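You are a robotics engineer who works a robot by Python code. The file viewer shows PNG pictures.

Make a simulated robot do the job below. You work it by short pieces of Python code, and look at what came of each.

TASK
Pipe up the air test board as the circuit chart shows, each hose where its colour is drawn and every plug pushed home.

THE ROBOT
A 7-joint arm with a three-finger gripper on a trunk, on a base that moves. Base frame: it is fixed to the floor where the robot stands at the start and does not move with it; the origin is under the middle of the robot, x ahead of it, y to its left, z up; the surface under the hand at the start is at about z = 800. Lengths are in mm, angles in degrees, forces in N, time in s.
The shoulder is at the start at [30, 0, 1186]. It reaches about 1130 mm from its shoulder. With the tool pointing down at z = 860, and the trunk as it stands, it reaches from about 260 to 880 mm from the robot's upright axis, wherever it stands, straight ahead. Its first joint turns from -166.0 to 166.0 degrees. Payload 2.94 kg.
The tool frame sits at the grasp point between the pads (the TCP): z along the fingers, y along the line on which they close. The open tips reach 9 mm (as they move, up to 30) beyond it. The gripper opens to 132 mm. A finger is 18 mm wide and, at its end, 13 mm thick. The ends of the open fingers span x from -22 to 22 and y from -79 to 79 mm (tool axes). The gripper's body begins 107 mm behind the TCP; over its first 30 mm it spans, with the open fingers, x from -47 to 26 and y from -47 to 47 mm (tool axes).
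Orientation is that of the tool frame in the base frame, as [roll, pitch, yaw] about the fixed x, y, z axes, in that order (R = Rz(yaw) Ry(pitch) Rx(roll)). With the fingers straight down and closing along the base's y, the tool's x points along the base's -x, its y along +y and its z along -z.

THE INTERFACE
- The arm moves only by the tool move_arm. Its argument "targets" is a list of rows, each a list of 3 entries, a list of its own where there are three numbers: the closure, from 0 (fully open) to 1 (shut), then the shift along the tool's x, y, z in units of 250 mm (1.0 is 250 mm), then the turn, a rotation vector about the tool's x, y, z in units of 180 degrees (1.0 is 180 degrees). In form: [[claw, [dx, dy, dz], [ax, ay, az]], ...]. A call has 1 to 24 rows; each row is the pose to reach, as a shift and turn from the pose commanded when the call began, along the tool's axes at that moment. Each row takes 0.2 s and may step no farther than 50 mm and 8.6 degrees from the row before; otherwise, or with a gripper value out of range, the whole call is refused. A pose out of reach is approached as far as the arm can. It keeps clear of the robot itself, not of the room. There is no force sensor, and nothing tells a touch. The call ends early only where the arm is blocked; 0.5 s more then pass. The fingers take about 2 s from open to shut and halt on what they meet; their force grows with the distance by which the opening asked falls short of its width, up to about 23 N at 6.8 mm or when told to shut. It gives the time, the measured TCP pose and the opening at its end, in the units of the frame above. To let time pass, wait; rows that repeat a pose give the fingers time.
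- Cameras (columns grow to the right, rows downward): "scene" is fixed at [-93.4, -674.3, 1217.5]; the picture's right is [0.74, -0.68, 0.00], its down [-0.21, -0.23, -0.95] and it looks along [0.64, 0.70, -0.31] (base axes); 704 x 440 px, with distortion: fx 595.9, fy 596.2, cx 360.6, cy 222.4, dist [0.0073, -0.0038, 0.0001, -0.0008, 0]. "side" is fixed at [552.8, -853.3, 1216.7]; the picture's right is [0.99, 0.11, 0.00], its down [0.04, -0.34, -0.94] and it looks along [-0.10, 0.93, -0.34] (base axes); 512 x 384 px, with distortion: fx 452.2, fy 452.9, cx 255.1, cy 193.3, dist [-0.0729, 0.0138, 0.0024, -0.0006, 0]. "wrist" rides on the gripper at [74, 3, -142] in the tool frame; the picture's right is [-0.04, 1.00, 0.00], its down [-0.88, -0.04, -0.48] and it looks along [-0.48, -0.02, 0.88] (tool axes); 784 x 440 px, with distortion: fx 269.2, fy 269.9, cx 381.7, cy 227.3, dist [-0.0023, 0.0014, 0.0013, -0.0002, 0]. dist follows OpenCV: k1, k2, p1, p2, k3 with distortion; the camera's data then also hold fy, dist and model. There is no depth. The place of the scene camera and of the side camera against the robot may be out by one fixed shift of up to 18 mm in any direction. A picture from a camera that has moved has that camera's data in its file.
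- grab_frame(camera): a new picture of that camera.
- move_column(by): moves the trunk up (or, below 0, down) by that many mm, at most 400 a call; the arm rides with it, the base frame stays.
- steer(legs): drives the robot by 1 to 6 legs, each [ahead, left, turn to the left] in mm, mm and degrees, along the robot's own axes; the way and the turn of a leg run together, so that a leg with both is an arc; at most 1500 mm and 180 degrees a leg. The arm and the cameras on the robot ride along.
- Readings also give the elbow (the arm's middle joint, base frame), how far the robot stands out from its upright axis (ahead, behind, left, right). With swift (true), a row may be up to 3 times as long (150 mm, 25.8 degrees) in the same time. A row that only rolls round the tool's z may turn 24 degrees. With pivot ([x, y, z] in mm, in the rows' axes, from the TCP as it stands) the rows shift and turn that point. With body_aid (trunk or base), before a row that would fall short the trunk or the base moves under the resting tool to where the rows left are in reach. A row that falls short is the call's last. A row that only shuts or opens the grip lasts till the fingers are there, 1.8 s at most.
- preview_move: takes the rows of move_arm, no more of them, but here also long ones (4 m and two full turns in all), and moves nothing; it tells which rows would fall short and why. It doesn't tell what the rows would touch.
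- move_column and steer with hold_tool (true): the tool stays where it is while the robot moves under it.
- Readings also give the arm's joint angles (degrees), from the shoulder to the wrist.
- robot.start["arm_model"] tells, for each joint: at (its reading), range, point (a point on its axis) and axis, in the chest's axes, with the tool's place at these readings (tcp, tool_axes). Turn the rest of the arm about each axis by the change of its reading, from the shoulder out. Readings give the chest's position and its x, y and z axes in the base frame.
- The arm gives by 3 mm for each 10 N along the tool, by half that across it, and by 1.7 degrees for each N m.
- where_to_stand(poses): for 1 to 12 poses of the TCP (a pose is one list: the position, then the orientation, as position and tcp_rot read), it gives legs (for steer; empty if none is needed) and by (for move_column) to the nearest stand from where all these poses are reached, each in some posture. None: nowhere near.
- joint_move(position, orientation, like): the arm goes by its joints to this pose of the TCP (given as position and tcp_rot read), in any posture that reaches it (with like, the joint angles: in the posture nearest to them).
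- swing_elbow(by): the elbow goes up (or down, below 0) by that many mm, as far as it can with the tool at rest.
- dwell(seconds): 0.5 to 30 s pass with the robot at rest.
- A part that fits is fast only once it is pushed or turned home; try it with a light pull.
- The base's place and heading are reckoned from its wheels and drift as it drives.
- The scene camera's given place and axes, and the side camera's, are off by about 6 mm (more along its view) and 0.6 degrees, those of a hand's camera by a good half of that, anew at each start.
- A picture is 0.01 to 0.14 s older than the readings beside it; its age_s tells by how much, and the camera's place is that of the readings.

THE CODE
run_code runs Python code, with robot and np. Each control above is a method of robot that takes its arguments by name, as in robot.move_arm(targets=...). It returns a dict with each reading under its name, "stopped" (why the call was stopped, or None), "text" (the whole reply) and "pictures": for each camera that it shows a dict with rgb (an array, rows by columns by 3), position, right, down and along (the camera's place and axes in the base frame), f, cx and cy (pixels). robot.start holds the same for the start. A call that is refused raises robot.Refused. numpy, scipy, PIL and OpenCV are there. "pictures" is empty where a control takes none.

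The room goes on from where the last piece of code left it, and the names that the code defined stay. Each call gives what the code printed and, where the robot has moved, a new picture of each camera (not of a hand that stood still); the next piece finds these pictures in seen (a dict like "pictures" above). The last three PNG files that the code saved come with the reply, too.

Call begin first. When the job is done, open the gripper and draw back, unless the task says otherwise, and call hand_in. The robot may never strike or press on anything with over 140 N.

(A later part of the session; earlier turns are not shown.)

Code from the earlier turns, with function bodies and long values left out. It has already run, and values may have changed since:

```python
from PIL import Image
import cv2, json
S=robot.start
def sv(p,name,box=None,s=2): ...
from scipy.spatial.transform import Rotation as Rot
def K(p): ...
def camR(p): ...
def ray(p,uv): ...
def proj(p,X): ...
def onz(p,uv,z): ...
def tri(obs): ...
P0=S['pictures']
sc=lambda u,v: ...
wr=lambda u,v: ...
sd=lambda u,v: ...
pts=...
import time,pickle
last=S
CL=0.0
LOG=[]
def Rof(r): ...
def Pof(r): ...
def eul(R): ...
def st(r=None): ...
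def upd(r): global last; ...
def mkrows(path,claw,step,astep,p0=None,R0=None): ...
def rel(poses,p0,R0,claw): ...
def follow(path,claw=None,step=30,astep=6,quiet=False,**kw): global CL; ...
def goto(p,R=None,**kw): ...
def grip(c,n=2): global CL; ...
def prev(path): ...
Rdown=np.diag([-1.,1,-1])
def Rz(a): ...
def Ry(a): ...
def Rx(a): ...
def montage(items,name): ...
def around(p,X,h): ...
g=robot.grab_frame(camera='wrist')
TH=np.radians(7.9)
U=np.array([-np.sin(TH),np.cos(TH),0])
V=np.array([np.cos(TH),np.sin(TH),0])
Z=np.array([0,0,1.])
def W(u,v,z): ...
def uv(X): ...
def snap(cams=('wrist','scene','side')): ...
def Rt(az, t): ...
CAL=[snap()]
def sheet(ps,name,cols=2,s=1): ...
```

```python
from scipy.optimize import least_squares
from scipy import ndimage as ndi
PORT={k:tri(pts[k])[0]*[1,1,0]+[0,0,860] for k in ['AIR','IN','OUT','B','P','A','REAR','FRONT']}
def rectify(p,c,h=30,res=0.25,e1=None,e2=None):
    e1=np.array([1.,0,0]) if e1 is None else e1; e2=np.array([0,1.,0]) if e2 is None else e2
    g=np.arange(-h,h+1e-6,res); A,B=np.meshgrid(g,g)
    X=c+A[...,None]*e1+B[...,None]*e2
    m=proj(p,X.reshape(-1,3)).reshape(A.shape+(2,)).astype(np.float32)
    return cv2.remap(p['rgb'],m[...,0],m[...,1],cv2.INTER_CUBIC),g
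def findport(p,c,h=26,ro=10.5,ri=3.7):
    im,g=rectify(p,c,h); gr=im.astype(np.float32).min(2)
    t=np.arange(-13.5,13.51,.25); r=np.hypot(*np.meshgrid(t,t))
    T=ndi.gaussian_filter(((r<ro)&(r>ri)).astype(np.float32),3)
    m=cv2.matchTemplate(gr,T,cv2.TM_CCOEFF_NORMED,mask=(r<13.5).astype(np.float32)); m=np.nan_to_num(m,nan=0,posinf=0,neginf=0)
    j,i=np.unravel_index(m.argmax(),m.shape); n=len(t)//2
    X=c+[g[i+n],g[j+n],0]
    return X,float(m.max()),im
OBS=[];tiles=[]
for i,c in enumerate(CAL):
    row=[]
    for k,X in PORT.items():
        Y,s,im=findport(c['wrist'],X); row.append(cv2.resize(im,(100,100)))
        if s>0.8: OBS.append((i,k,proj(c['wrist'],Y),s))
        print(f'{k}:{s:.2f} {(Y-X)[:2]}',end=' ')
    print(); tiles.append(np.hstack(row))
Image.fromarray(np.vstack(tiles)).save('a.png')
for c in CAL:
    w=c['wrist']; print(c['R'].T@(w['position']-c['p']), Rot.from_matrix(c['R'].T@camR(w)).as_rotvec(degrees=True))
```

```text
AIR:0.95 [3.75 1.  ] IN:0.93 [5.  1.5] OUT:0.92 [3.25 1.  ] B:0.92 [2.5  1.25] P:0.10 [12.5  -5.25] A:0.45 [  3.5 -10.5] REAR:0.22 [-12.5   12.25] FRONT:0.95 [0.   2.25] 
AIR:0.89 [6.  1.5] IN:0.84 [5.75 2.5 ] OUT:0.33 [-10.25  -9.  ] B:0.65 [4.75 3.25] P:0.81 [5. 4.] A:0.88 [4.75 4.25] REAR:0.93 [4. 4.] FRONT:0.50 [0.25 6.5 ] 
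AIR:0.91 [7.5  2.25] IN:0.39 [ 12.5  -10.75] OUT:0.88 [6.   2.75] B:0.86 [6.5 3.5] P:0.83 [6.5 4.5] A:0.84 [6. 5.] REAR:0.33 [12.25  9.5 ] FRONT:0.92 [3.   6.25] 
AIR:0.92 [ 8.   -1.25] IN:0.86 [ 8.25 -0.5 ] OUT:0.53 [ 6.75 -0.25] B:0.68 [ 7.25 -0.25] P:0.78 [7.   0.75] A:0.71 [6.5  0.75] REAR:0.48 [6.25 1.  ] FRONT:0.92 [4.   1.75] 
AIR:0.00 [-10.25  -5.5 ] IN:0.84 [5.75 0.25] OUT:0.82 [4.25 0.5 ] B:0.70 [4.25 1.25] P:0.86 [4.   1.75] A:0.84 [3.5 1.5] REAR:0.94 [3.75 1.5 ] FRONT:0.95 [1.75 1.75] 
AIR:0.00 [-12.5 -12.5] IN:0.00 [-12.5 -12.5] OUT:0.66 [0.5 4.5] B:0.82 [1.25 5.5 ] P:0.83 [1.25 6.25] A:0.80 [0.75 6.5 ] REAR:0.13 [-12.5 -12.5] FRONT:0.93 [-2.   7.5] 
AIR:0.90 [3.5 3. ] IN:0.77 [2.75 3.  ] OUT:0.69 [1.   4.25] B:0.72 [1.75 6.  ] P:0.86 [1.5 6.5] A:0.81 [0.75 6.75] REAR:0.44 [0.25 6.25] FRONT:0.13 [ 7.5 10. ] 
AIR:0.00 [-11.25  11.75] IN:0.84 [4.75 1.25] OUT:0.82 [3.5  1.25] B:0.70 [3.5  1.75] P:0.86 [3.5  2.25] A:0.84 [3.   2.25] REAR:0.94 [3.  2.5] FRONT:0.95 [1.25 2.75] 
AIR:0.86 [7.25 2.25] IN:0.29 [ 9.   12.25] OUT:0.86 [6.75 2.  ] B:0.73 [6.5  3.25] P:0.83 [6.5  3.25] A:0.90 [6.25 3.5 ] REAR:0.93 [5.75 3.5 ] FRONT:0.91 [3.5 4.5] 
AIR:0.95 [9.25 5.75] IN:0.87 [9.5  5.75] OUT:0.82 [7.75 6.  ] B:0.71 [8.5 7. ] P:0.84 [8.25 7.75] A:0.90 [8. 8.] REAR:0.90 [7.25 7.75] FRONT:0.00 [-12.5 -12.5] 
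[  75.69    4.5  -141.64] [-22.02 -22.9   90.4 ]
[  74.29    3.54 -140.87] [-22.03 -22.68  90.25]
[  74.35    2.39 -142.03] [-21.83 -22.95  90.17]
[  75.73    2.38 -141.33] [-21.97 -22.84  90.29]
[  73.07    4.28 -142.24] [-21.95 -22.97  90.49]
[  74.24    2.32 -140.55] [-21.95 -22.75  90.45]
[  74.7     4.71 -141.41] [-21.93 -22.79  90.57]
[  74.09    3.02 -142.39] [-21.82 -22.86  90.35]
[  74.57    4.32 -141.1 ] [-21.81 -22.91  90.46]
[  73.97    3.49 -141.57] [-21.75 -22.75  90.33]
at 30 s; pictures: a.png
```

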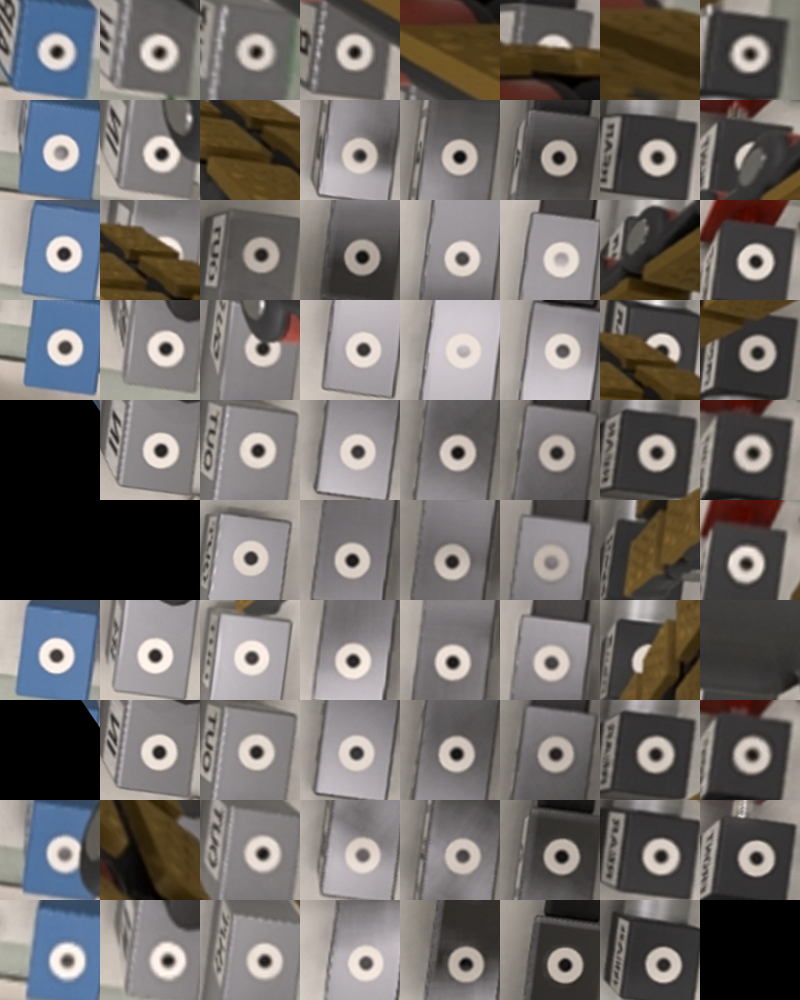

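```python
def findport(p,c,h=24,ro=9.3,ri=3.6):
    im,g=rectify(p,c,h); gr=im.astype(np.float32).min(2)
    t=np.arange(-12,12.01,.25); r=np.hypot(*np.meshgrid(t,t))
    T=ndi.gaussian_filter(((r<ro)&(r>ri)).astype(np.float32),3)
    m=cv2.matchTemplate(gr,T,cv2.TM_CCOEFF_NORMED,mask=(r<12).astype(np.float32)); m=np.nan_to_num(m,nan=0,posinf=0,neginf=0)
    j,i=np.unravel_index(m.argmax(),m.shape); n=len(t)//2
    dx=dy=0
    if 0<i<m.shape[1]-1 and 0<j<m.shape[0]-1:
        dx=.5*(m[j,i-1]-m[j,i+1])/(m[j,i-1]-2*m[j,i]+m[j,i+1]-1e-9); dy=.5*(m[j-1,i]-m[j+1,i])/(m[j-1,i]-2*m[j,i]+m[j+1,i]-1e-9)
    return c+[g[i+n]+dx*.25,g[j+n]+dy*.25,0],float(m.max()),im
NAMES=list(PORT)
OBS=[]
for i,c in enumerate(CAL):
    for k,X in PORT.items():
        Y,s,im=findport(c['wrist'],X+[4,3,0])
        if s>0.82: OBS.append((i,k,proj(c['wrist'],Y),s))
print(len(OBS))
def withpose(p,pos,R):
    q=dict(p); q['position']=np.array(pos,float); q['right'],q['down'],q['along']=R.T; return q
def corr(p,x):
    R=camR(p); return withpose(p,p['position']+R@x[:3],R@Rot.from_rotvec(x[3:6],degrees=True).as_matrix())
tC=np.mean([c['R'].T@(c['wrist']['position']-c['p']) for c in CAL],0); RC=Rot.from_matrix([c['R'].T@camR(c['wrist']) for c in CAL]).mean().as_matrix()
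def ba(mode,free=False):
    def f(x):
        cams=[]
        for i,c in enumerate(CAL):
            w=c['wrist'] if mode=='cam' else withpose(c['wrist'],c['p']+c['R']@tC,c['R']@RC)
            cams.append(corr(w,x[:6]+(x[30+6*i:36+6*i] if free else 0)))
        r=[(proj(cams[i],x[6+3*NAMES.index(k):9+3*NAMES.index(k)])-o)/0.15 for i,k,o,s in OBS]
        r.append(x[:3]/4); r.append(x[3:6]/.4)
        if free: r.append((x[30:].reshape(-1,6)/[.5,.5,.5,.1,.1,.1]).ravel())
        return np.concatenate(r)
    x0=np.concatenate([np.zeros(6)]+[PORT[k] for k in NAMES]+([np.zeros(6*len(CAL))] if free else []))
    s=least_squares(f,x0,loss='soft_l1'); r=s.fun[:2*len(OBS)]*.15
    print(mode,free,'rms',r.std(),'he',s.x[:6]); print(np.array([uv(q) for q in s.x[6:30].reshape(-1,3)]).T)
    if free: print(s.x[30:].reshape(-1,6))
    return s.x
xa=ba('cam'); xb=ba('tcp'); xc=ba('cam',True)
```

```text
52
cam False rms 0.6083304596834943 he [ 4.09 -0.6  -0.93  0.25 -0.12  0.1 ]
[[ -28.6   -52.65 -147.3  -208.64 -253.61 -298.02 -259.16 -404.51]
 [ 598.68  703.61  701.69  597.16  596.79  596.38  700.08  700.25]
 [ 854.48  854.65  856.38  854.82  854.43  856.01  858.14  854.49]]
tcp False rms 0.4790028807935953 he [ 4.27 -2.13 -0.37  0.11 -0.01 -0.47]
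[[ -28.05  -51.02 -145.11 -208.17 -253.11 -298.67 -258.31 -403.57]
 [ 596.44  701.17  701.68  597.    596.8   596.7   701.5   702.59]
 [ 852.57  852.94  852.79  852.41  852.37  851.31  853.01  852.19]]
cam True rms 0.04411994037520209 he [ 4.82 -0.59 -2.2   0.17 -0.24  0.05]
[[ -28.56  -52.47 -146.48 -208.64 -253.37 -298.25 -259.28 -404.3 ]
 [ 598.68  703.35  702.59  597.15  596.79  596.38  701.38  700.48]
 [ 855.16  855.42  855.54  855.39  855.79  855.91  856.12  855.41]]
[[-0.11 -0.03  0.17  0.02 -0.   -0.02]
 [-1.03  0.53 -0.25 -0.02 -0.07  0.06]
 [ 0.61 -0.03  0.1  -0.    0.05  0.05]
 [ 0.08 -0.27  0.12  0.06  0.04  0.05]
 [ 0.21 -0.83  0.08  0.09  0.05 -0.05]
 [-0.06  0.32 -0.2  -0.1   0.01 -0.02]
 [-0.26  0.38 -1.08 -0.04 -0.01 -0.12]
 [ 0.2  -0.36  0.53  0.02 -0.    0.02]
 [ 0.08  0.44  0.5  -0.06 -0.05 -0.01]
 [-0.02 -0.29 -0.46  0.04 -0.02  0.01]]
at 30 s; pictures: none, as the robot has not moved
```

```python
def fusedcam(c):
    w=c['wrist']; p=(w['position']+c['p']+c['R']@tC)/2
    R=Rot.from_matrix([camR(w),c['R']@RC]).mean().as_matrix(); return withpose(w,p,R)
def ba2():
    base=[fusedcam(c) for c in CAL]
    def f(x):
        cams=[corr(w,x[:6]+x[23+6*i:29+6*i]) for i,w in enumerate(base)]
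        X=np.c_[x[6:22].reshape(8,2),np.full(8,x[22])]
        r=[(proj(cams[i],X[NAMES.index(k)])-o)/0.07 for i,k,o,s in OBS]
        r+= [x[:3]/4,x[3:6]/.4,(x[23:].reshape(-1,6)/[.45,.45,.45,.06,.06,.06]).ravel()]
        return np.concatenate(r)
    x0=np.concatenate([np.zeros(6)]+[PORT[k][:2] for k in NAMES]+[[855],np.zeros(6*len(CAL))])
    s=least_squares(f,x0,loss='soft_l1'); cov=np.linalg.inv(s.jac.T@s.jac)
    print('rms',(s.fun[:2*len(OBS)]*.07).std(),'he',s.x[:6],'sd',np.sqrt(np.diag(cov))[[0,1,2,3,4,5,6,7,22]]); print(s.x[23:].reshape(-1,6).std(0))
    return s.x
x=ba2(); HE=x[:6]; PORT={k:np.r_[x[6+2*i:8+2*i],x[22]] for i,k in enumerate(NAMES)}
for k in NAMES: print(k,PORT[k],uv(PORT[k]))
FIX={}
for cam,fn,idx in (('scene',sc,0),('side',sd,-1)):
    p=P0[cam]; ob={k:np.array(pts[k][idx][1]) for k in NAMES}
    x=np.zeros(6)
    for it in range(3):
        s=least_squares(lambda x:np.concatenate([(proj(corr(p,x),PORT[k])-ob[k])/.25 for k in ob]+[x[:3]/12,x[3:]/.6]),x,loss='soft_l1'); x=s.x
        q=corr(p,x)
        if it<2:
            for k in NAMES:
                if cam=='side' and k=='IN': ob.pop(k,None); continue
                Y,sc_,im=findport(q,PORT[k],h=17); ob[k]=proj(q,Y)
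    print(cam,x,(s.fun[:2*len(ob)]*.25).round(2)); FIX[cam]=x
def wcam(c): return corr(fusedcam(c),HE)
def fcam(c,n): return corr(c[n],FIX[n])
tW=tC+RC@HE[:3]; RW=RC@Rot.from_rotvec(HE[3:],degrees=True).as_matrix(); print(tW,RW)
```

```text
rms 0.04389195552897672 he [ 4.47 -1.01 -0.98  0.2  -0.12 -0.1 ] sd [0.36 0.86 1.83 0.04 0.07 0.12 0.52 0.66 1.94]
[0.41 0.38 0.46 0.03 0.04 0.03]
AIR [596.26  53.84 854.38] [-28.62 598.   854.38]
IN [703.17  45.05 854.38] [-52.03 702.69 854.38]
OUT [715.63 -48.07 854.38] [-145.98  702.24  854.38]
B [ 620.06 -124.33  854.38] [-208.38  597.09  854.38]
P [ 625.99 -168.77  854.38] [-253.2   596.85  854.38]
A [ 631.9  -213.31  854.38] [-298.13  596.58  854.38]
REAR [ 730.54 -159.9   854.38] [-258.8   701.63  854.38]
FRONT [ 749.62 -303.3   854.38] [-403.45  700.82  854.38]
scene [ 3.76 12.43 14.41  0.49 -0.28  0.23] [-0.02 -0.01 -0.03 -0.09  0.03  0.05  0.04 -0.    0.03  0.07  0.01  0.01  0.05 -0.02 -0.09 -0.02]
side [ 3.87 10.53  7.7  -0.05  0.09  0.22] [-0.03  0.02 -0.03 -0.04  0.04 -0.03  0.01 -0.03  0.01  0.02  0.04  0.05 -0.05  0.01]
[  75.63    8.02 -141.9 ] [[-0.04 -0.88 -0.47]
 [ 1.   -0.04 -0.02]
 [ 0.   -0.47  0.88]]
at 30 s; pictures: none, as the robot has not moved
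```

```python
follow([(W(-240,520,1000),Rt(180,0)),(W(-240,440,940),Rt(120,0)),(W(-250,405,890),Rt(90,0))],claw=0.55,step=40,astep=8)
upd(robot.dwell(seconds=0.5)); V1=snap()
goto(W(-330,405,870),Rt(90,0)); upd(robot.dwell(seconds=0.5)); V2=snap()
goto(W(-280,440,860),Rt(130,0)); upd(robot.dwell(seconds=0.5)); V3=snap()
o1=W(-250,405,809)
montage([(v['wrist'],around(wcam(v),o1,45),7) for v in (V1,V2,V3)],'a.png')
print([around(wcam(v),o1,45) for v in (V1,V2,V3)])
```

```text
t 35.1 pos [433.4, -192.7, 887.7] rot [-179.9, 0.1, 98.1] gap 58.5 J [25.5, 9.1, 41.4, 104.9, -0.3, 24.5, 56.7] stop None
t 36.7 pos [448.5, -270.8, 871.5] rot [-179.9, -0.1, 97.6] gap 58.5 J [33.1, 16.0, 39.9, 97.2, 0.0, 26.8, 49.3] stop None
t 38.9 pos [474.6, -216.8, 861.0] rot [179.8, 0.0, 137.8] gap 58.5 J [26.2, 16.6, 40.6, 97.3, 0.6, 25.2, 15.3] stop None
[(np.int64(334), np.int64(137), np.int64(424), np.int64(227)), (np.int64(324), np.int64(30), np.int64(414), np.int64(120)), (np.int64(316), np.int64(88), np.int64(406), np.int64(178))]
at 39 s; pictures: scene, wrist, side, a.png
```

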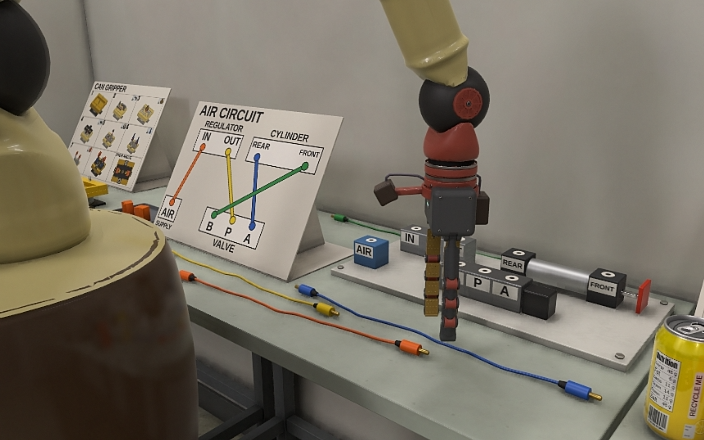

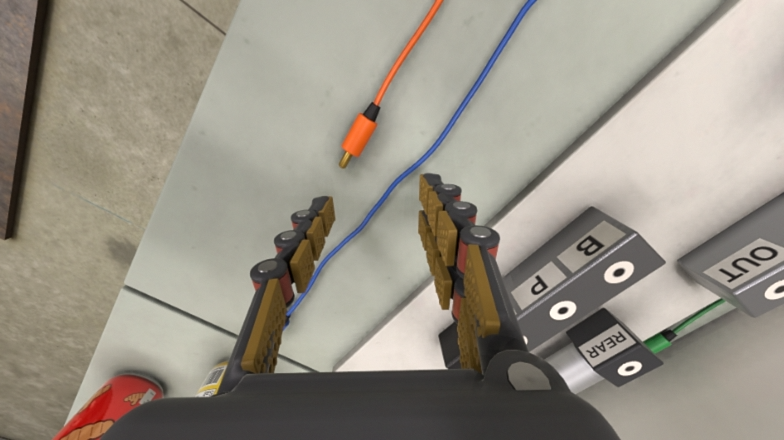

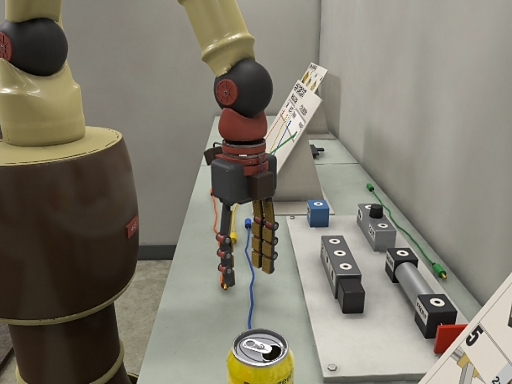

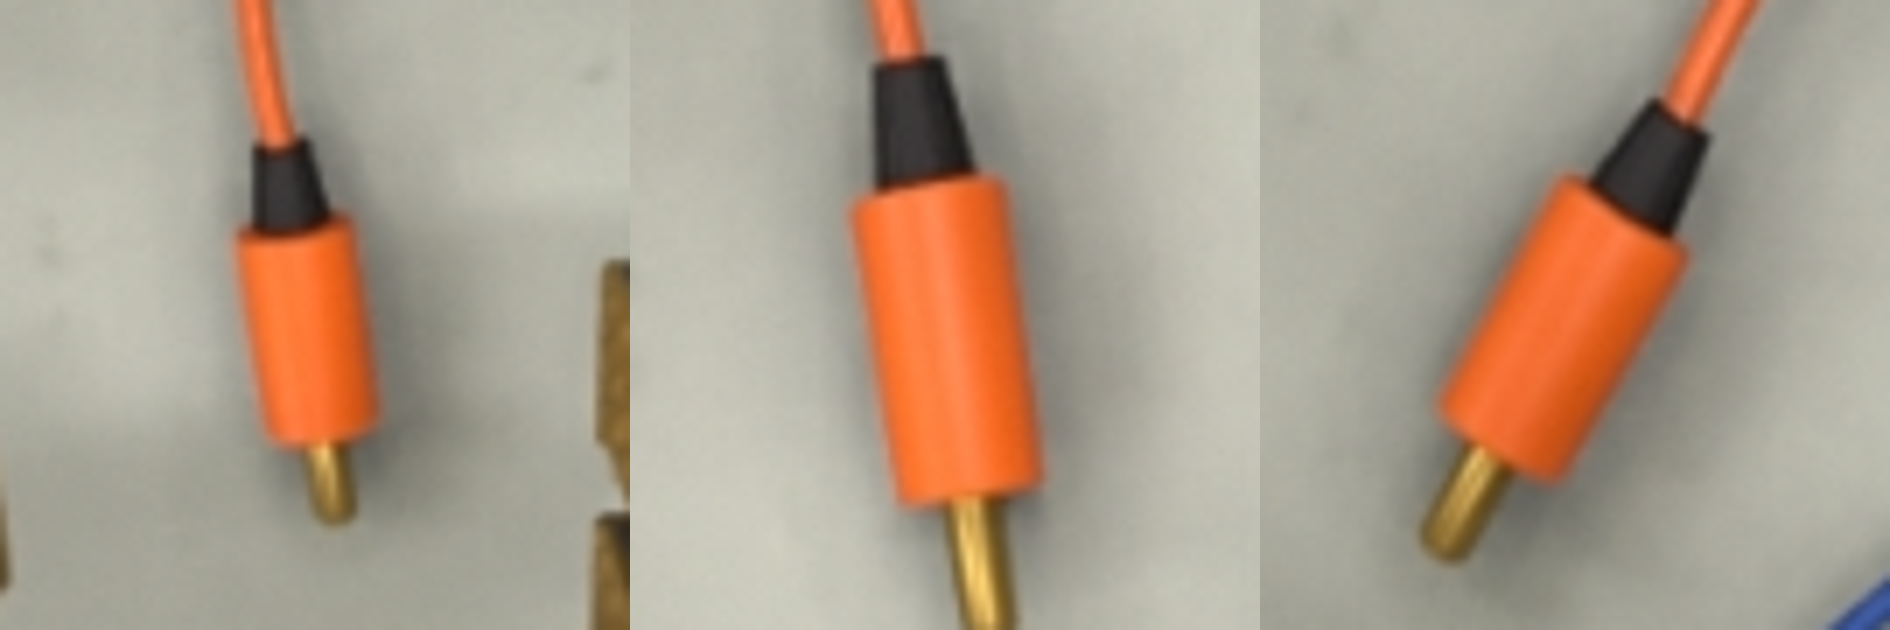

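```python
def px(box,x,y,s,off=0): return np.array([box[0]+(x-off+.5)/s-.5,box[1]+(y+.5)/s-.5])
bx=[around(wcam(v),o1,45) for v in (V1,V2,V3)]
cs=[wcam(v) for v in (V1,V2,V3)]
ce=tri([(cs[0],px(bx[0],279,143,7)),(cs[1],px(bx[1],909,60,7,630)),(cs[2],px(bx[2],1683,116,7,1260))]); print(ce,uv(ce[0]))
bc=tri([(cs[0],px(bx[0],309,333,7)),(cs[1],px(bx[1],949,338,7,630)),(cs[2],px(bx[2],1566,327,7,1260)),(fcam(CAL[1],'scene'),sc(810,803)[1]),(fcam(CAL[1],'side'),sd(297,640)[1])]); print(bc,uv(bc[0]))
import matplotlib; matplotlib.use('Agg'); import matplotlib.pyplot as plt
```

```text
(array([ 429.68, -172.02,  806.21]), [[1.1, 0.2], [-1.0, 0.3], [-0.1, -0.7]]) [-229.45  401.96  806.21]
(array([ 434.74, -193.99,  806.54]), [[0.5, -1.0], [-1.1, 0.7], [-0.4, -0.8], [0.6, -0.6], [0.0, 0.3]]) [-251.9   403.96  806.54]
Traceback (most recent call last):
  File "code10", line 7, in <module>
    import matplotlib; matplotlib.use('Agg'); import matplotlib.pyplot as plt
    ^^^^^^^^^^^^^^^^^
ModuleNotFoundError: No module named 'matplotlib'
at 39 s; pictures: none, as the robot has not moved
```

```python
from PIL import ImageDraw
def rectgrid(p,c,h=40,res=0.1,e1=None,e2=None,gs=10,lab=None):
    e1=-U if e1 is None else e1; e2=-V if e2 is None else e2
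    im,g=rectify(p,c,h,res,e1,e2); I=Image.fromarray(im); d=ImageDraw.Draw(I,'RGBA')
    for t in np.arange(-(h//gs)*gs,h+1,gs):
        q=(t+h)/res; d.line([(q,0),(q,I.height)],fill=(0,0,255,70)); d.line([(0,q),(I.width,q)],fill=(0,0,255,70))
        d.text((q+2,2),'%d'%round((c+t*e1)@(U if lab else e1*0)+(0 if lab else t)),fill=(0,0,0,255)); d.text((2,q+2),'%d'%round((c+t*e2)@(V if lab else e2*0)+(0 if lab else t)),fill=(0,0,0,255))
    return I
def hcat(ims,name):
    M=Image.new('RGB',(sum(i.width for i in ims),max(i.height for i in ims)));x=0
    for i in ims: M.paste(i,(x,0));x+=i.width
    M.save(name)
hcat([rectgrid(c,bc[0],40,0.1) for c in cs[1:]],'a.png')
```

```text
at 39 s; pictures: a.png
```

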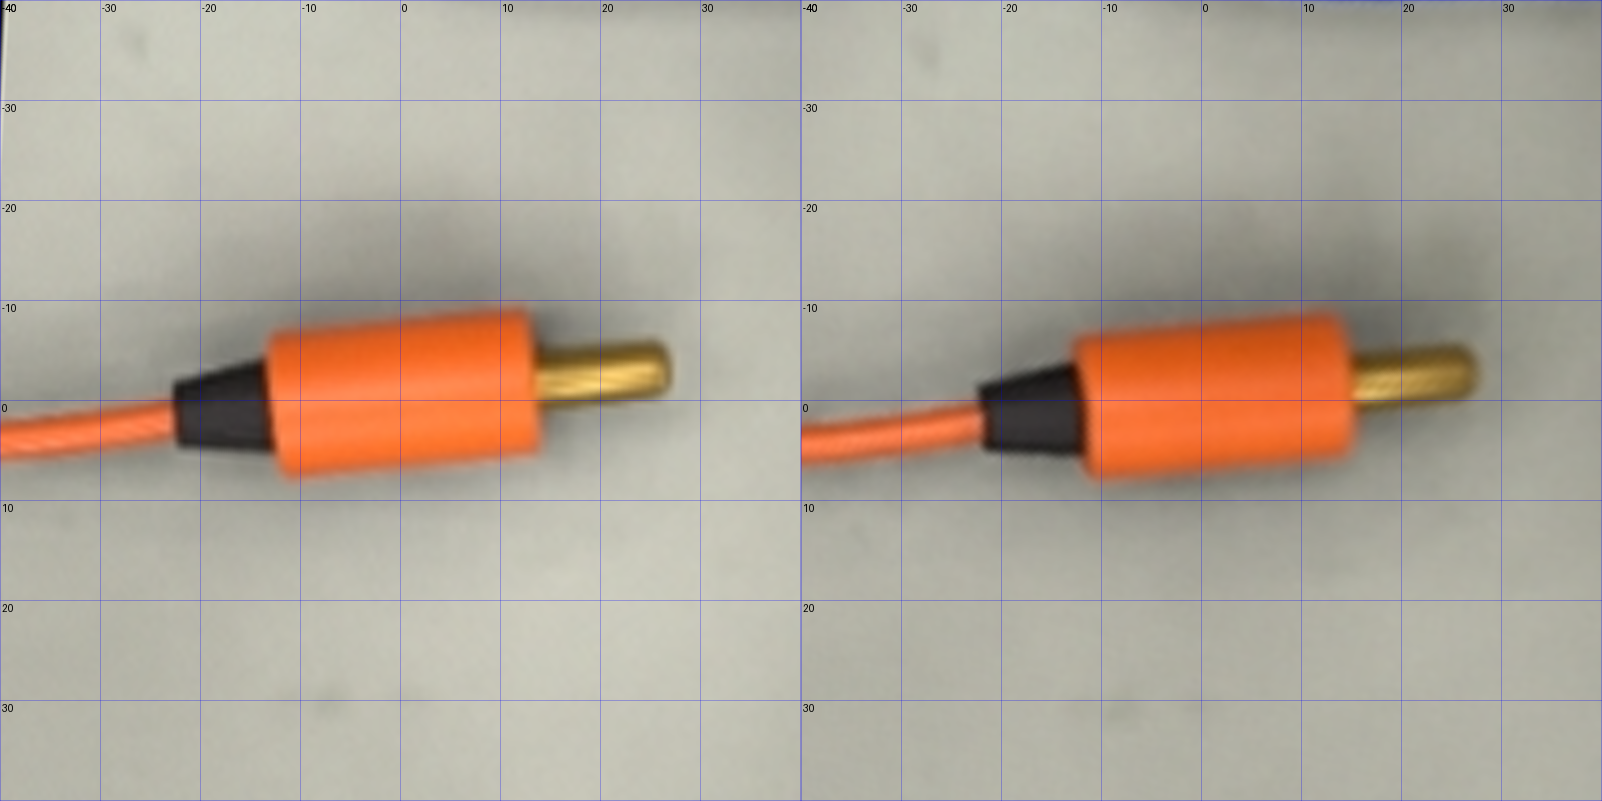

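```python
c=CAL[0]
def totool(c,X): return c['R'].T@(X-c['p'])
tcam=withpose(c['wrist'],tW,RW)   # wrist camera in tool frame
def onplane(p,uv_,n,d0):
    o,d=ray(p,uv_); n=np.array(n,float); return o+d*(d0-o@n)/(d@n)
print('finger',onplane(tcam,px((270,130),474,186,4),[1,0,0],22),'thumb',onplane(tcam,px((270,130),373,263,4),[1,0,0],9))
ims=[]
for n in('scene','side'):
    q=fcam(c,n); box=around(q,c['p']-[0,0,10],30); im=Image.fromarray(q['rgb']).crop(box).resize((720,720),Image.BICUBIC); d=ImageDraw.Draw(im)
    for xs,y in (((22,4),8.3),((-4,-22),8.3),((9,-9),-8.3)):
        P=[c['p']+c['R']@[x,y,z] for x,z in((xs[0],5),(xs[0],28),(xs[1],28),(xs[1],5))]
        d.line([tuple((proj(q,X)-box[:2]+.5)*12) for X in P],fill=(0,255,0))
    ims.append(im)
hcat(ims,'a.png')
# obstacles
cs0={'scene':fcam({'scene':P0['scene']},'scene'),'side':fcam({'side':P0['side']},'side'),'wrist':corr(P0['wrist'],HE)}
sc=lambda u,v:(cs0['scene'],(140+u/3-.33,80+v/3-.33)); wr=lambda u,v:(cs0['wrist'],(u/2-.25,v/2-.25)); sd=lambda u,v:(cs0['side'],(150+u/4-.37,120+v/4-.37))
for n,o in dict(chartcorner=[sc(443,603),wr(1218,236),sd(413,378)],charttop=[sc(610,112),wr(1517,583)],can=[sc(1655,745),wr(466,394),sd(441,908)],boardc=[sc(573,572),wr(1165,331),sd(545,388)],boardc2=[sc(1458,858),wr(631,416),sd(694,1028)],knob=[sc(893,427),sd(905,342)],
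  or2=[sc(138,586),wr(1471,51),sd(252,285)],ye1=[sc(556,688),wr(1064,210),sd(332,467)],bl2=[sc(497,629),wr(1150,234),sd(392,408)],bl1=[sc(1314,931),wr(631,327)],gr2=[sc(600,414),wr(1320,521),sd(880,267)],gr1=[wr(905,578),sd(1153,597)]).items():
    X,e=tri(o); print(n,uv(X),e)
for n,o in dict(wall1=sd(835,175),wall2=sd(1325,740),wall3=wr(680,620),wall4=wr(1450,522),front=wr(522,160),front2=wr(1270,2),c5a=wr(608,492),c5b=wr(250,548),chartback=sd(738,376),redcan=wr(385,275)).items(): print(n,uv(onz(*o,800)))
print('board rear',uv(onz(*sc(1604,676),808)))
print('barrel',onplane(cs0['side'],(138,240),[0,1,0],0))
```

```text
finger [22.    9.52 28.52] thumb [ 9.   -8.02 29.39]
chartcorner [ 44.84 461.73 801.71] [[-0.6, -0.0], [-0.8, 0.6], [-0.1, -0.1]]
charttop [  43.14  608.95 1062.57] [[-0.3, -0.2], [-0.9, 0.1]]
can [-561.56  449.86  917.38] [[0.6, 0.6], [0.4, 0.4], [-0.7, -0.5]]
boardc [ 11.46 534.95 807.05] [[-0.3, -0.6], [-0.2, -0.1], [0.1, 0.4]]
boardc2 [-486.07  531.02  808.08] [[-0.5, 0.2], [-0.2, 0.3], [-0.1, -0.0]]
knob [-99.97 700.88 876.31] [[-0.0, -0.2], [-0.0, 0.2]]
or2 [192.02 361.75 806.85] [[-0.7, -0.6], [-1.6, 0.7], [0.0, 0.0]]
ye1 [-85.39 416.86 806.7 ] [[-0.3, -0.8], [-0.2, -0.1], [0.0, 0.5]]
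bl2 [-13.46 448.26 807.35] [[0.1, -0.4], [0.3, 0.0], [-0.2, 0.4]]
bl1 [-459.85  446.6   805.95] [[0.7, -0.2], [0.3, -0.3]]
gr2 [209.67 780.36 806.43] [[-0.4, -0.5], [-0.6, -0.2], [0.1, 0.2]]
gr1 [-234.95  780.56  808.19] [[-0.0, -0.2], [0.2, -0.1]]
wall1 [451.63 811.15 800.  ]
wall2 [-335.92  809.47  800.  ]
wall3 [-508.76  806.8   800.  ]
wall4 [357.39 812.55 800.  ]
front [-508.72  304.06  800.  ]
front2 [ 50.64 305.47 800.  ]
c5a [-538.21  614.24  800.  ]
c5b [-961.13  613.35  800.  ]
chartback [ 42.86 650.5  800.  ]
redcan [-660.52  365.9   800.  ]
board rear [-488.93  756.93  808.  ]
barrel [212.82   0.   776.24]
at 39 s; pictures: a.png
```

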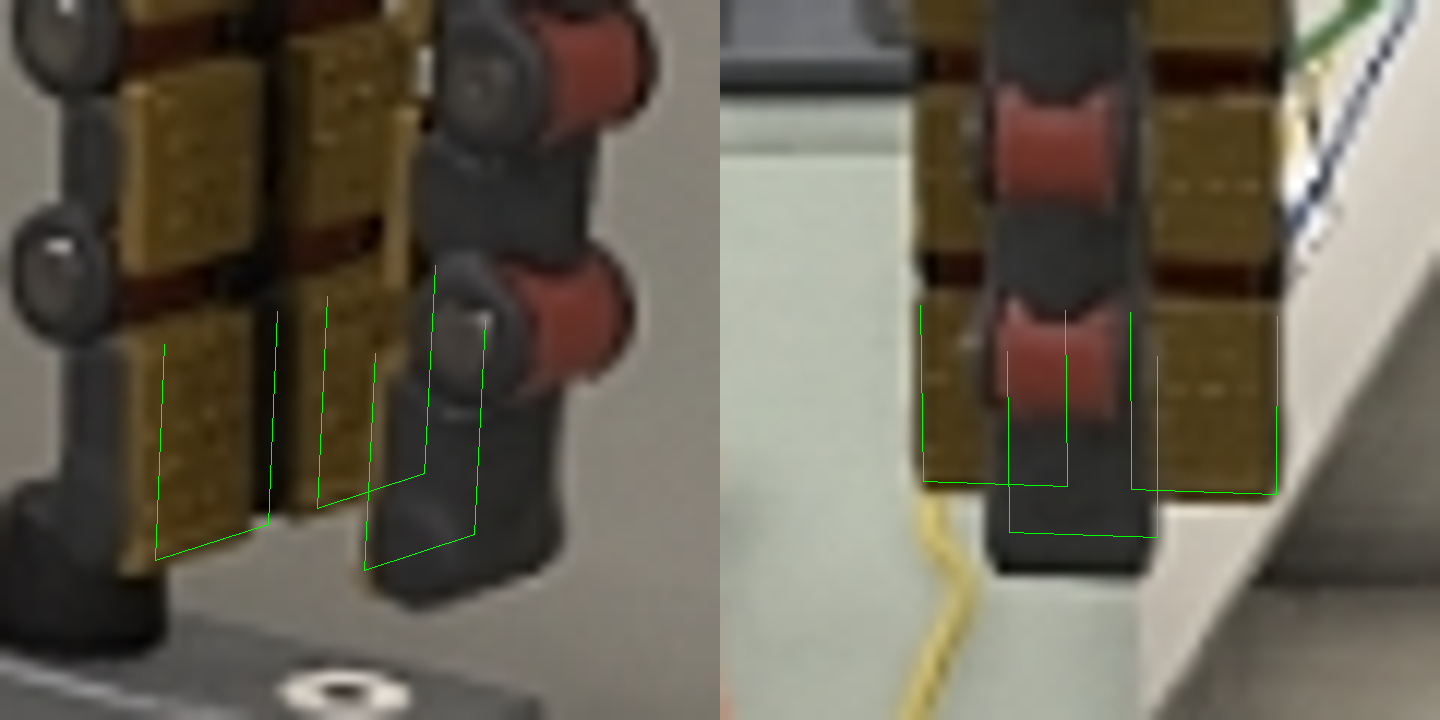

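```python
def gray(p): return p['rgb'].astype(np.float32).mean(2)
cams=[wcam(c) for c in CAL]
def wallpatch(q,v,u0=-480,u1=20,z0=830,z1=1000,res=3):
    A,B=np.meshgrid(np.arange(u0,u1,res),np.arange(z1,z0,-res)); X=A[...,None]*U+B[...,None]*Z+v*V
    m=proj(q,X.reshape(-1,3)).reshape(A.shape+(2,)).astype(np.float32)
    ok=((X-q['position'])@q['along']>20)
    im=cv2.remap(cv2.GaussianBlur(q['rgb'],(0,0),1),m[...,0],m[...,1],cv2.INTER_LINEAR); im[~ok]=0
    return im
T=[np.hstack([wallpatch(q,810,res=2) for q in cams[i:i+5]]) for i in (0,5)]
im=np.vstack(T).astype(float); im=np.clip((im-110)*3.5,0,255).astype(np.uint8)
Image.fromarray(im).resize((im.shape[1]*3//2,im.shape[0]*3//2)).save('a.png')
sv(P0['side'],'b.png',(270,0,400,200),5)
sv(CAL[2]['wrist'],'c.png',(250,200,700,340),4)
```

```text
at 39 s; pictures: a.png, b.png, c.png
```

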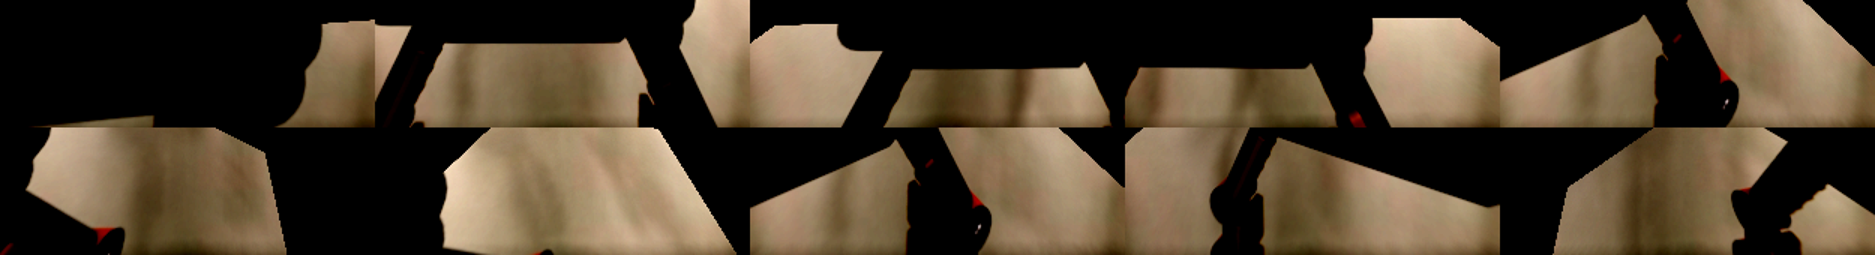

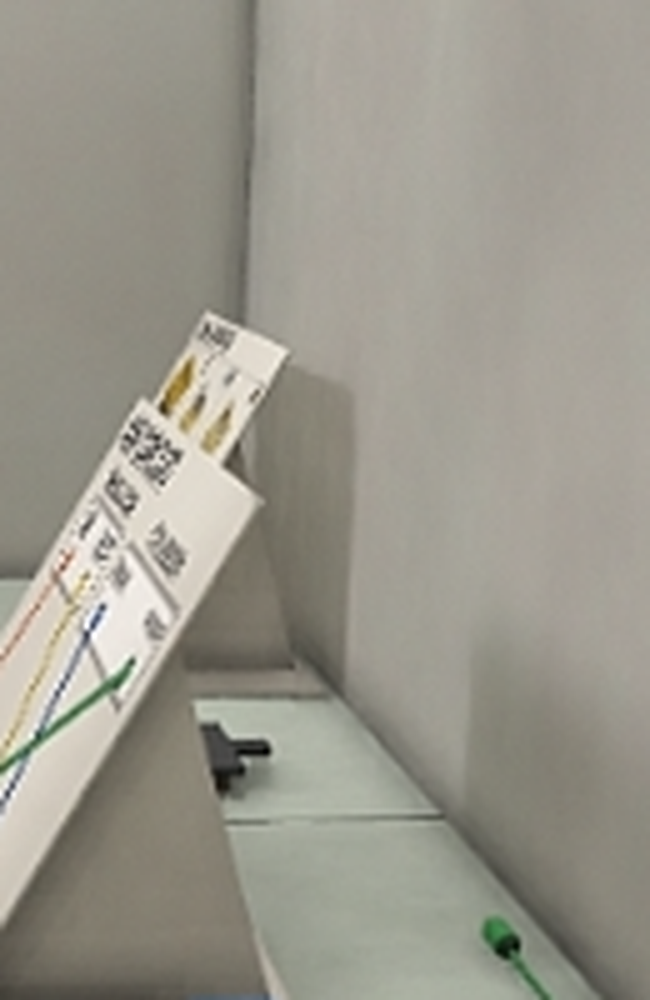

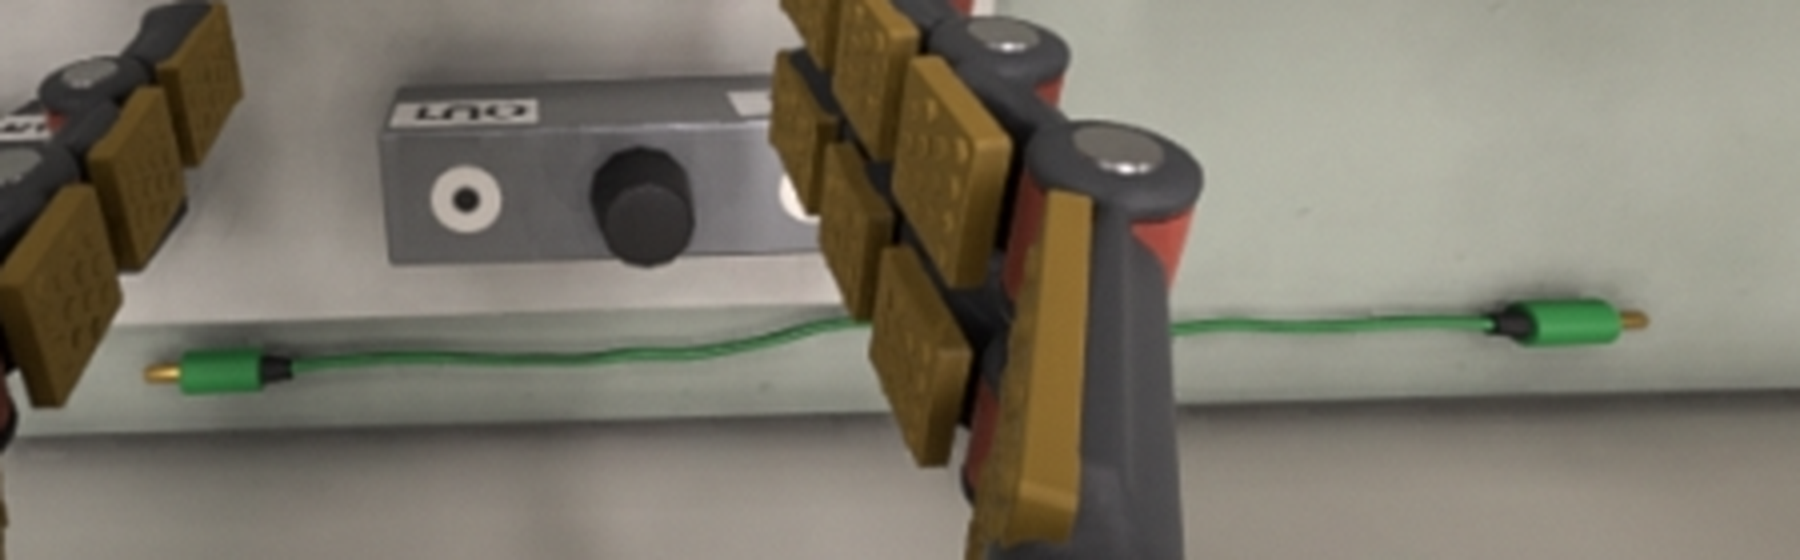

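```python
from scipy.optimize import minimize
ANG=np.linspace(0,2*np.pi,24,endpoint=False)
def rings(c,d,specs):
    d=d/np.linalg.norm(d); e1=np.cross(d,[.31,.52,.8]); e1/=np.linalg.norm(e1); e2=np.cross(d,e1)
    C=np.cos(ANG)[:,None]*e1+np.sin(ANG)[:,None]*e2
    return np.vstack([c+s*d+r*C for s,r in specs])
PARTS={'cone':[(-23,3.2),(-13,4.8)],'body':[(-13,7.1),(13,7.1)],'pin':[(13,3),(25.3,3),(26.5,2.3),(27,1.2)]}
def hulls(q,c,d):
    order=['pin','body','cone'] if (q['position']-c)@d<0 else ['cone','body','pin']
    return [(n,cv2.convexHull(proj(q,rings(c,d,PARTS[n])).astype(np.float32))[:,0]) for n in order]
def feats(rgb):
    f=rgb.astype(np.float32)+8; s=f.sum(2,keepdims=True)
    return np.dstack([f/s*4,np.log(s[...,0])*.35])
def plugcost(q,box,F,c,d,ss=4):
    h,w=F.shape[:2]; L=np.zeros((h*ss,w*ss),np.uint8)
    for n,H in hulls(q,c,d):
        cv2.fillConvexPoly(L,np.round(((H-box[:2]+.5)*ss-.5)*16).astype(np.int32),1+list(PARTS).index(n),8,4)
    A=np.stack([cv2.GaussianBlur(cv2.resize((L==i).astype(np.float32),(w,h),interpolation=cv2.INTER_AREA),(0,0),.6).ravel() for i in range(4)],1)
    Y=F.reshape(-1,4); co=np.linalg.solve(A.T@A+1e-3*np.eye(4),A.T@Y)
    return float(((A@co-Y)**2).sum())
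def overlay(q,c,d,h=40,s=8,extra=(),ctr=None):
    box=around(q,c if ctr is None else ctr,h); im=Image.fromarray(q['rgb']).crop(box).resize((2*h*s,2*h*s),Image.BICUBIC); D=ImageDraw.Draw(im)
    if d is not None:
      for n,H in hulls(q,c,d):
        P=[tuple((p-box[:2]+.5)*s) for p in H]; D.line(P+P[:1],fill=(255,255,255) if n!='pin' else (255,0,255))
    for E in extra:
        P=[tuple((p-box[:2]+.5)*s) for p in proj(q,E)]; D.line(P+P[:1],fill=(0,255,255))
    return im
def dirh(az): return np.cos(np.radians(az))*V+np.sin(np.radians(az))*U
ZP=806.8
def fitlying(q,u,v,az,z=ZP,search=True):
    # az: azimuth from plug to its hose
    x=np.array([u,v,az],float)
    for it in range(2):
        c=W(x[0],x[1],z); P=proj(q,rings(c,-dirh(x[2]),[(-26,10),(31,10)])); m=8 if it==0 else 2
        box=np.r_[np.floor(P.min(0))-m,np.ceil(P.max(0))+m].astype(int); F=feats(np.array(Image.fromarray(q['rgb']).crop(tuple(box))))
        f=lambda x:plugcost(q,box,F,W(x[0],x[1],z),-dirh(x[2]))
        if it==0 and search: x=min([x+[a,b,g] for a in(-6,-3,0,3,6) for b in(-6,-3,0,3,6) for g in(-15,0,15)],key=f)
        x=minimize(f,x,method='Nelder-Mead',options=dict(initial_simplex=x+np.r_[[[0,0,0]],np.diag([1.5,1.5,4])],xatol=.03,fatol=1e-3)).x
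    return x
for q in cs: print(fitlying(q,-252,404,95))
AM=S['arm_model']
def fk(J,chest=None):
    T=np.eye(4); P=[]
    for i in range(7):
        a=np.array(AM['axis'][i]); a=a/np.linalg.norm(a); p=np.array(AM['point'][i]); R=Rot.from_rotvec(a*np.radians(J[i]-AM['at'][i])).as_matrix()
        P.append(T[:3,:3]@p+T[:3,3]); M=np.eye(4); M[:3,:3]=R; M[:3,3]=p-R@p; T=T@M
    C=np.array(last['chest axes']).T; o=np.array(last['chest position'] if chest is None else chest)
    return o+C@(T[:3,:3]@AM['tcp']+T[:3,3]),C@T[:3,:3]@np.array(AM['tool_axes']).T,[o+C@p for p in P]
print(fk(last['joint angles'])[0],Pof(last))
LO,HI=np.array(AM['range']).T
def ik(p,R,J0):
    J0=np.array(J0,float)
    def f(J):
        a,B,_=fk(J); return np.r_[a-p,Rot.from_matrix(B.T@R).as_rotvec()*300,(J-J0)*.01]
    s=least_squares(f,np.clip(J0,LO+.1,HI-.1),bounds=(LO,HI)); return s.x,np.abs(s.fun[:6]).max()
for k,az in (('A',0),('P',0),('B',0),('AIR',20),('FRONT',0),('REAR',-10),('OUT',-5),('IN',0)):
    R=Rt(az,82); p=PORT[k]+[0,0,25]-R[:,2]*26
    print(k,ik(p,R,[30,0,40,120,-130,90,0]),ik(p,R,[30,0,40,120,130,90,0]))
follow([(W(-330,440,900),Rt(100,0)),(W(-455,447,880),Rt(90,-8))],claw=0.75)
upd(robot.dwell(seconds=0.5)); c=snap(); q=wcam(c)
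b1=fitlying(q,-460,447,90); print(b1); overlay(q,W(b1[0],b1[1],ZP),-dirh(b1[2])).save('a.png')
```

```text
[-251.49  403.42   95.44]
[-252.06  404.69   95.5 ]
[-252.2   404.27   95.46]
[ 471.46 -215.45  863.  ] [ 474.4 -217.2  861. ]
A (array([   6.48,   72.92,  -10.48,  136.42, -164.  ,  101.45,    1.21]), np.float64(156.7690101976836)) (array([ 39.06,  39.7 ,  45.65,  95.61, 133.13,  82.72,  -0.72]), np.float64(0.0008088193554840473))
P (array([   2.99,   73.78,  -10.48,  138.59, -164.  ,  104.59,    2.54]), np.float64(137.64755721424075)) (array([ 34.31,  37.81,  48.38,  98.27, 138.12,  85.37,  -3.01]), np.float64(0.0008031686854792497))
B (array([  -0.53,   74.52,  -10.49,  140.36, -164.  ,  107.05,    3.68]), np.float64(118.32611281541291)) (array([ 28.74,  36.29,  50.84, 100.52, 143.75,  88.22,  -4.57]), np.float64(0.0008007893012518252))
AIR (array([ -19.02,   77.08,  -10.5 ,  144.36, -164.  ,  113.78,    5.24]), np.float64(122.74560785867445)) (array([ 15.11,  35.01,  53.14, 102.19, 137.5 ,  89.65,  -7.05]), np.float64(0.0008072587667129483))
FRONT (array([  15.09,   15.45,   95.  ,   36.75, -164.  ,   43.11,  -15.9 ]), np.float64(173.19917489162205)) (array([ 38.61,  51.27,  32.73,  80.46, 130.77,  71.6 ,  11.81]), np.float64(0.00094126853355192))
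REAR (array([   4.97,   11.5 ,   95.  ,   52.39, -164.  ,   59.94,   -8.38]), np.float64(87.07918425632111)) (array([ 20.15,  41.91,  42.75,  92.73, 161.82,  79.58,   0.83]), np.float64(0.0009154326813359875))
OUT (array([  -4.14,    9.32,   95.  ,   58.9 , -164.  ,   64.84,   -6.6 ]), np.float64(69.26199117423981)) (array([ 10.49,  10.48,  95.  ,  58.09, 164.  ,  66.14,   4.7 ]), np.float64(6.992180964077961))
IN (array([ -11.88,    8.66,   95.  ,   61.31, -164.  ,   66.85,   -5.73]), np.float64(56.29362948308804)) (array([  3.25,   9.32,  95.  ,  60.81, 164.  ,  67.51,   4.62]), np.float64(19.482982366539556))
t 41.9 pos [506.4, -388.9, 881.6] rot [179.9, 8.0, 97.9] gap 33.1 J [36.9, 24.8, 35.8, 84.0, -11.2, 30.0, 54.6] stop None
[-459.5   446.31   89.72]
at 42 s; pictures: scene, wrist, side, a.png
```

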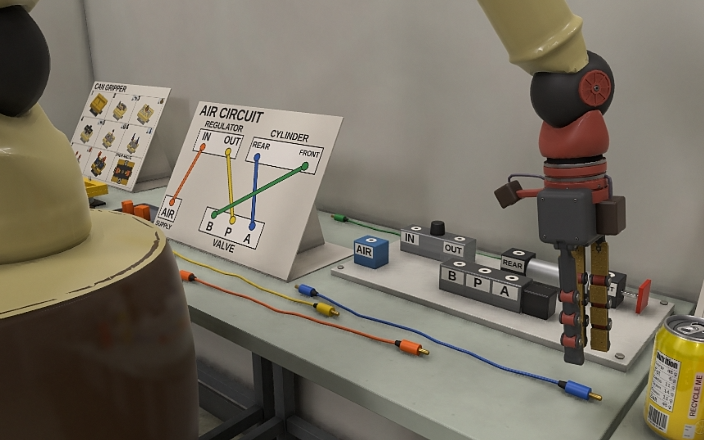

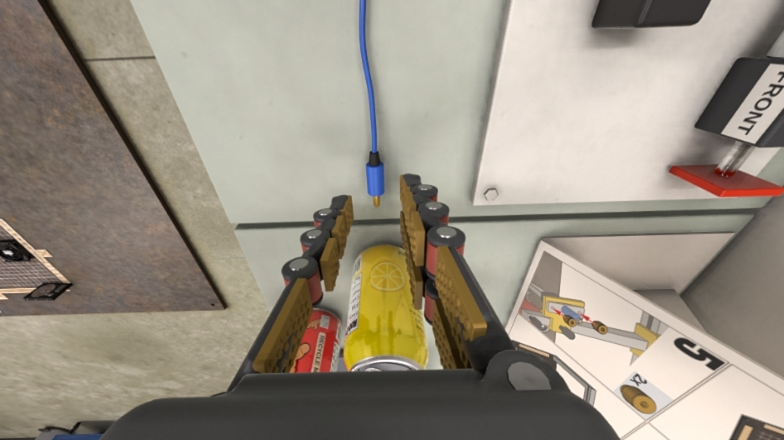

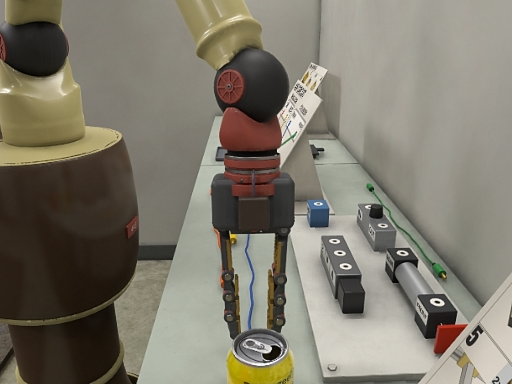

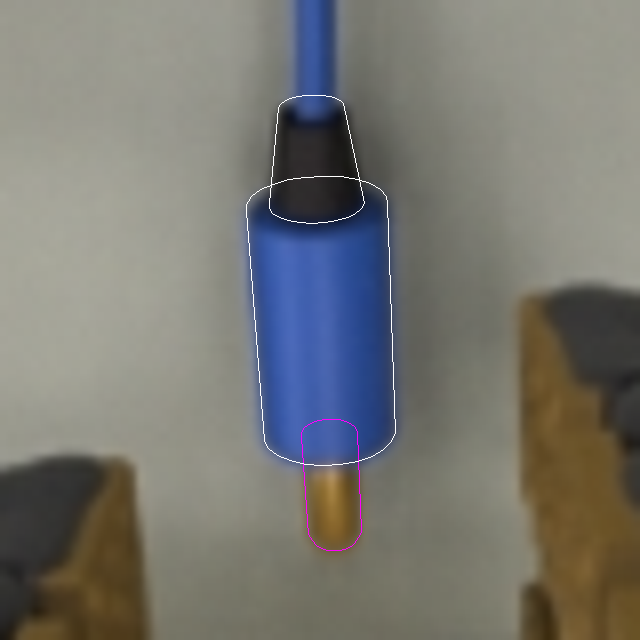

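```python
def truepose(c):
    q=wcam(c); R=camR(q)@RW.T; return q['position']-R@tW,R
CMD=list(truepose(c))
def follow(path,claw=None,step=30,astep=6,quiet=False,**kw):
    global CL,CMD
    if claw is not None: CL=claw
    poses=mkrows(path,CL,step,astep,*CMD)
    while poses:
        ch,poses=poses[:24],poses[24:]
        r=upd(robot.move_arm(targets=rel(ch,*CMD,CL),**kw)); CMD=list(ch[-1])
        if r['stopped'] or np.linalg.norm(Pof(r)-CMD[0])>12:
            print('!!',r['text']); CMD=[Pof(r),Rof(r)]; return False
    if not quiet: st(); print('   meas-cmd uvz',uv(Pof(last)-CMD[0]),'rot',Rot.from_matrix(CMD[1].T@Rof(last)).as_rotvec(degrees=True))
    return True
def goto(p,R=None,**kw): return follow([(np.array(p,float),CMD[1] if R is None else R)],**kw)
def nudge(du=0,dv=0,dz=0,**kw): return goto(CMD[0]+W(du,dv,dz),**kw)
def prev(path):
    r=robot.preview_move(targets=rel(path,*CMD,CL)); print(r['text']); return r
def look(t=0.5):
    upd(robot.dwell(seconds=t)); return snap()
TIP=29.6
def grasppose(u,v,az,a=6,xc=-6,clear=0,roll=0,z=ZP):
    R=Rt(az,-a); d=-dirh(az)
    if roll: R=Rot.from_rotvec(d*np.radians(roll)).as_matrix()@R
    zt=TIP-((7-clear)/np.cos(np.radians(a))-(22-xc)*np.tan(np.radians(a)))
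    return W(u,v,z)-R@[xc,0,zt],R
def intool(c,X):
    p,R=truepose(c); return R.T@(X-p)
p,R=grasppose(*b1,clear=3)
follow([(p+[0,0,20],R),(p,R)],claw=0.78,step=10)
c=look(); q=wcam(c); b1=fitlying(q,*b1,search=False); print(b1,intool(c,W(b1[0],b1[1],ZP)),uv(truepose(c)[0]-CMD[0]))
hcat([overlay(q,W(b1[0],b1[1],ZP),-dirh(b1[2])),overlay(fcam(c,'scene'),W(b1[0],b1[1],ZP),-dirh(b1[2]))],'a.png')
```

```text
t 43.8 pos [502.0, -385.0, 833.4] rot [179.7, 6.0, 97.7] gap 28.8 J [37.4, 29.3, 37.0, 82.0, -8.8, 27.4, 52.6] stop None
   meas-cmd uvz [ 0.21 -2.03 -1.14] rot [-0.31  0.   -0.08]
[-458.68  445.9    89.29] [-5.1   1.38 27.14] [-0.22 -1.93 -1.28]
at 44 s; pictures: scene, wrist, side, a.png
```

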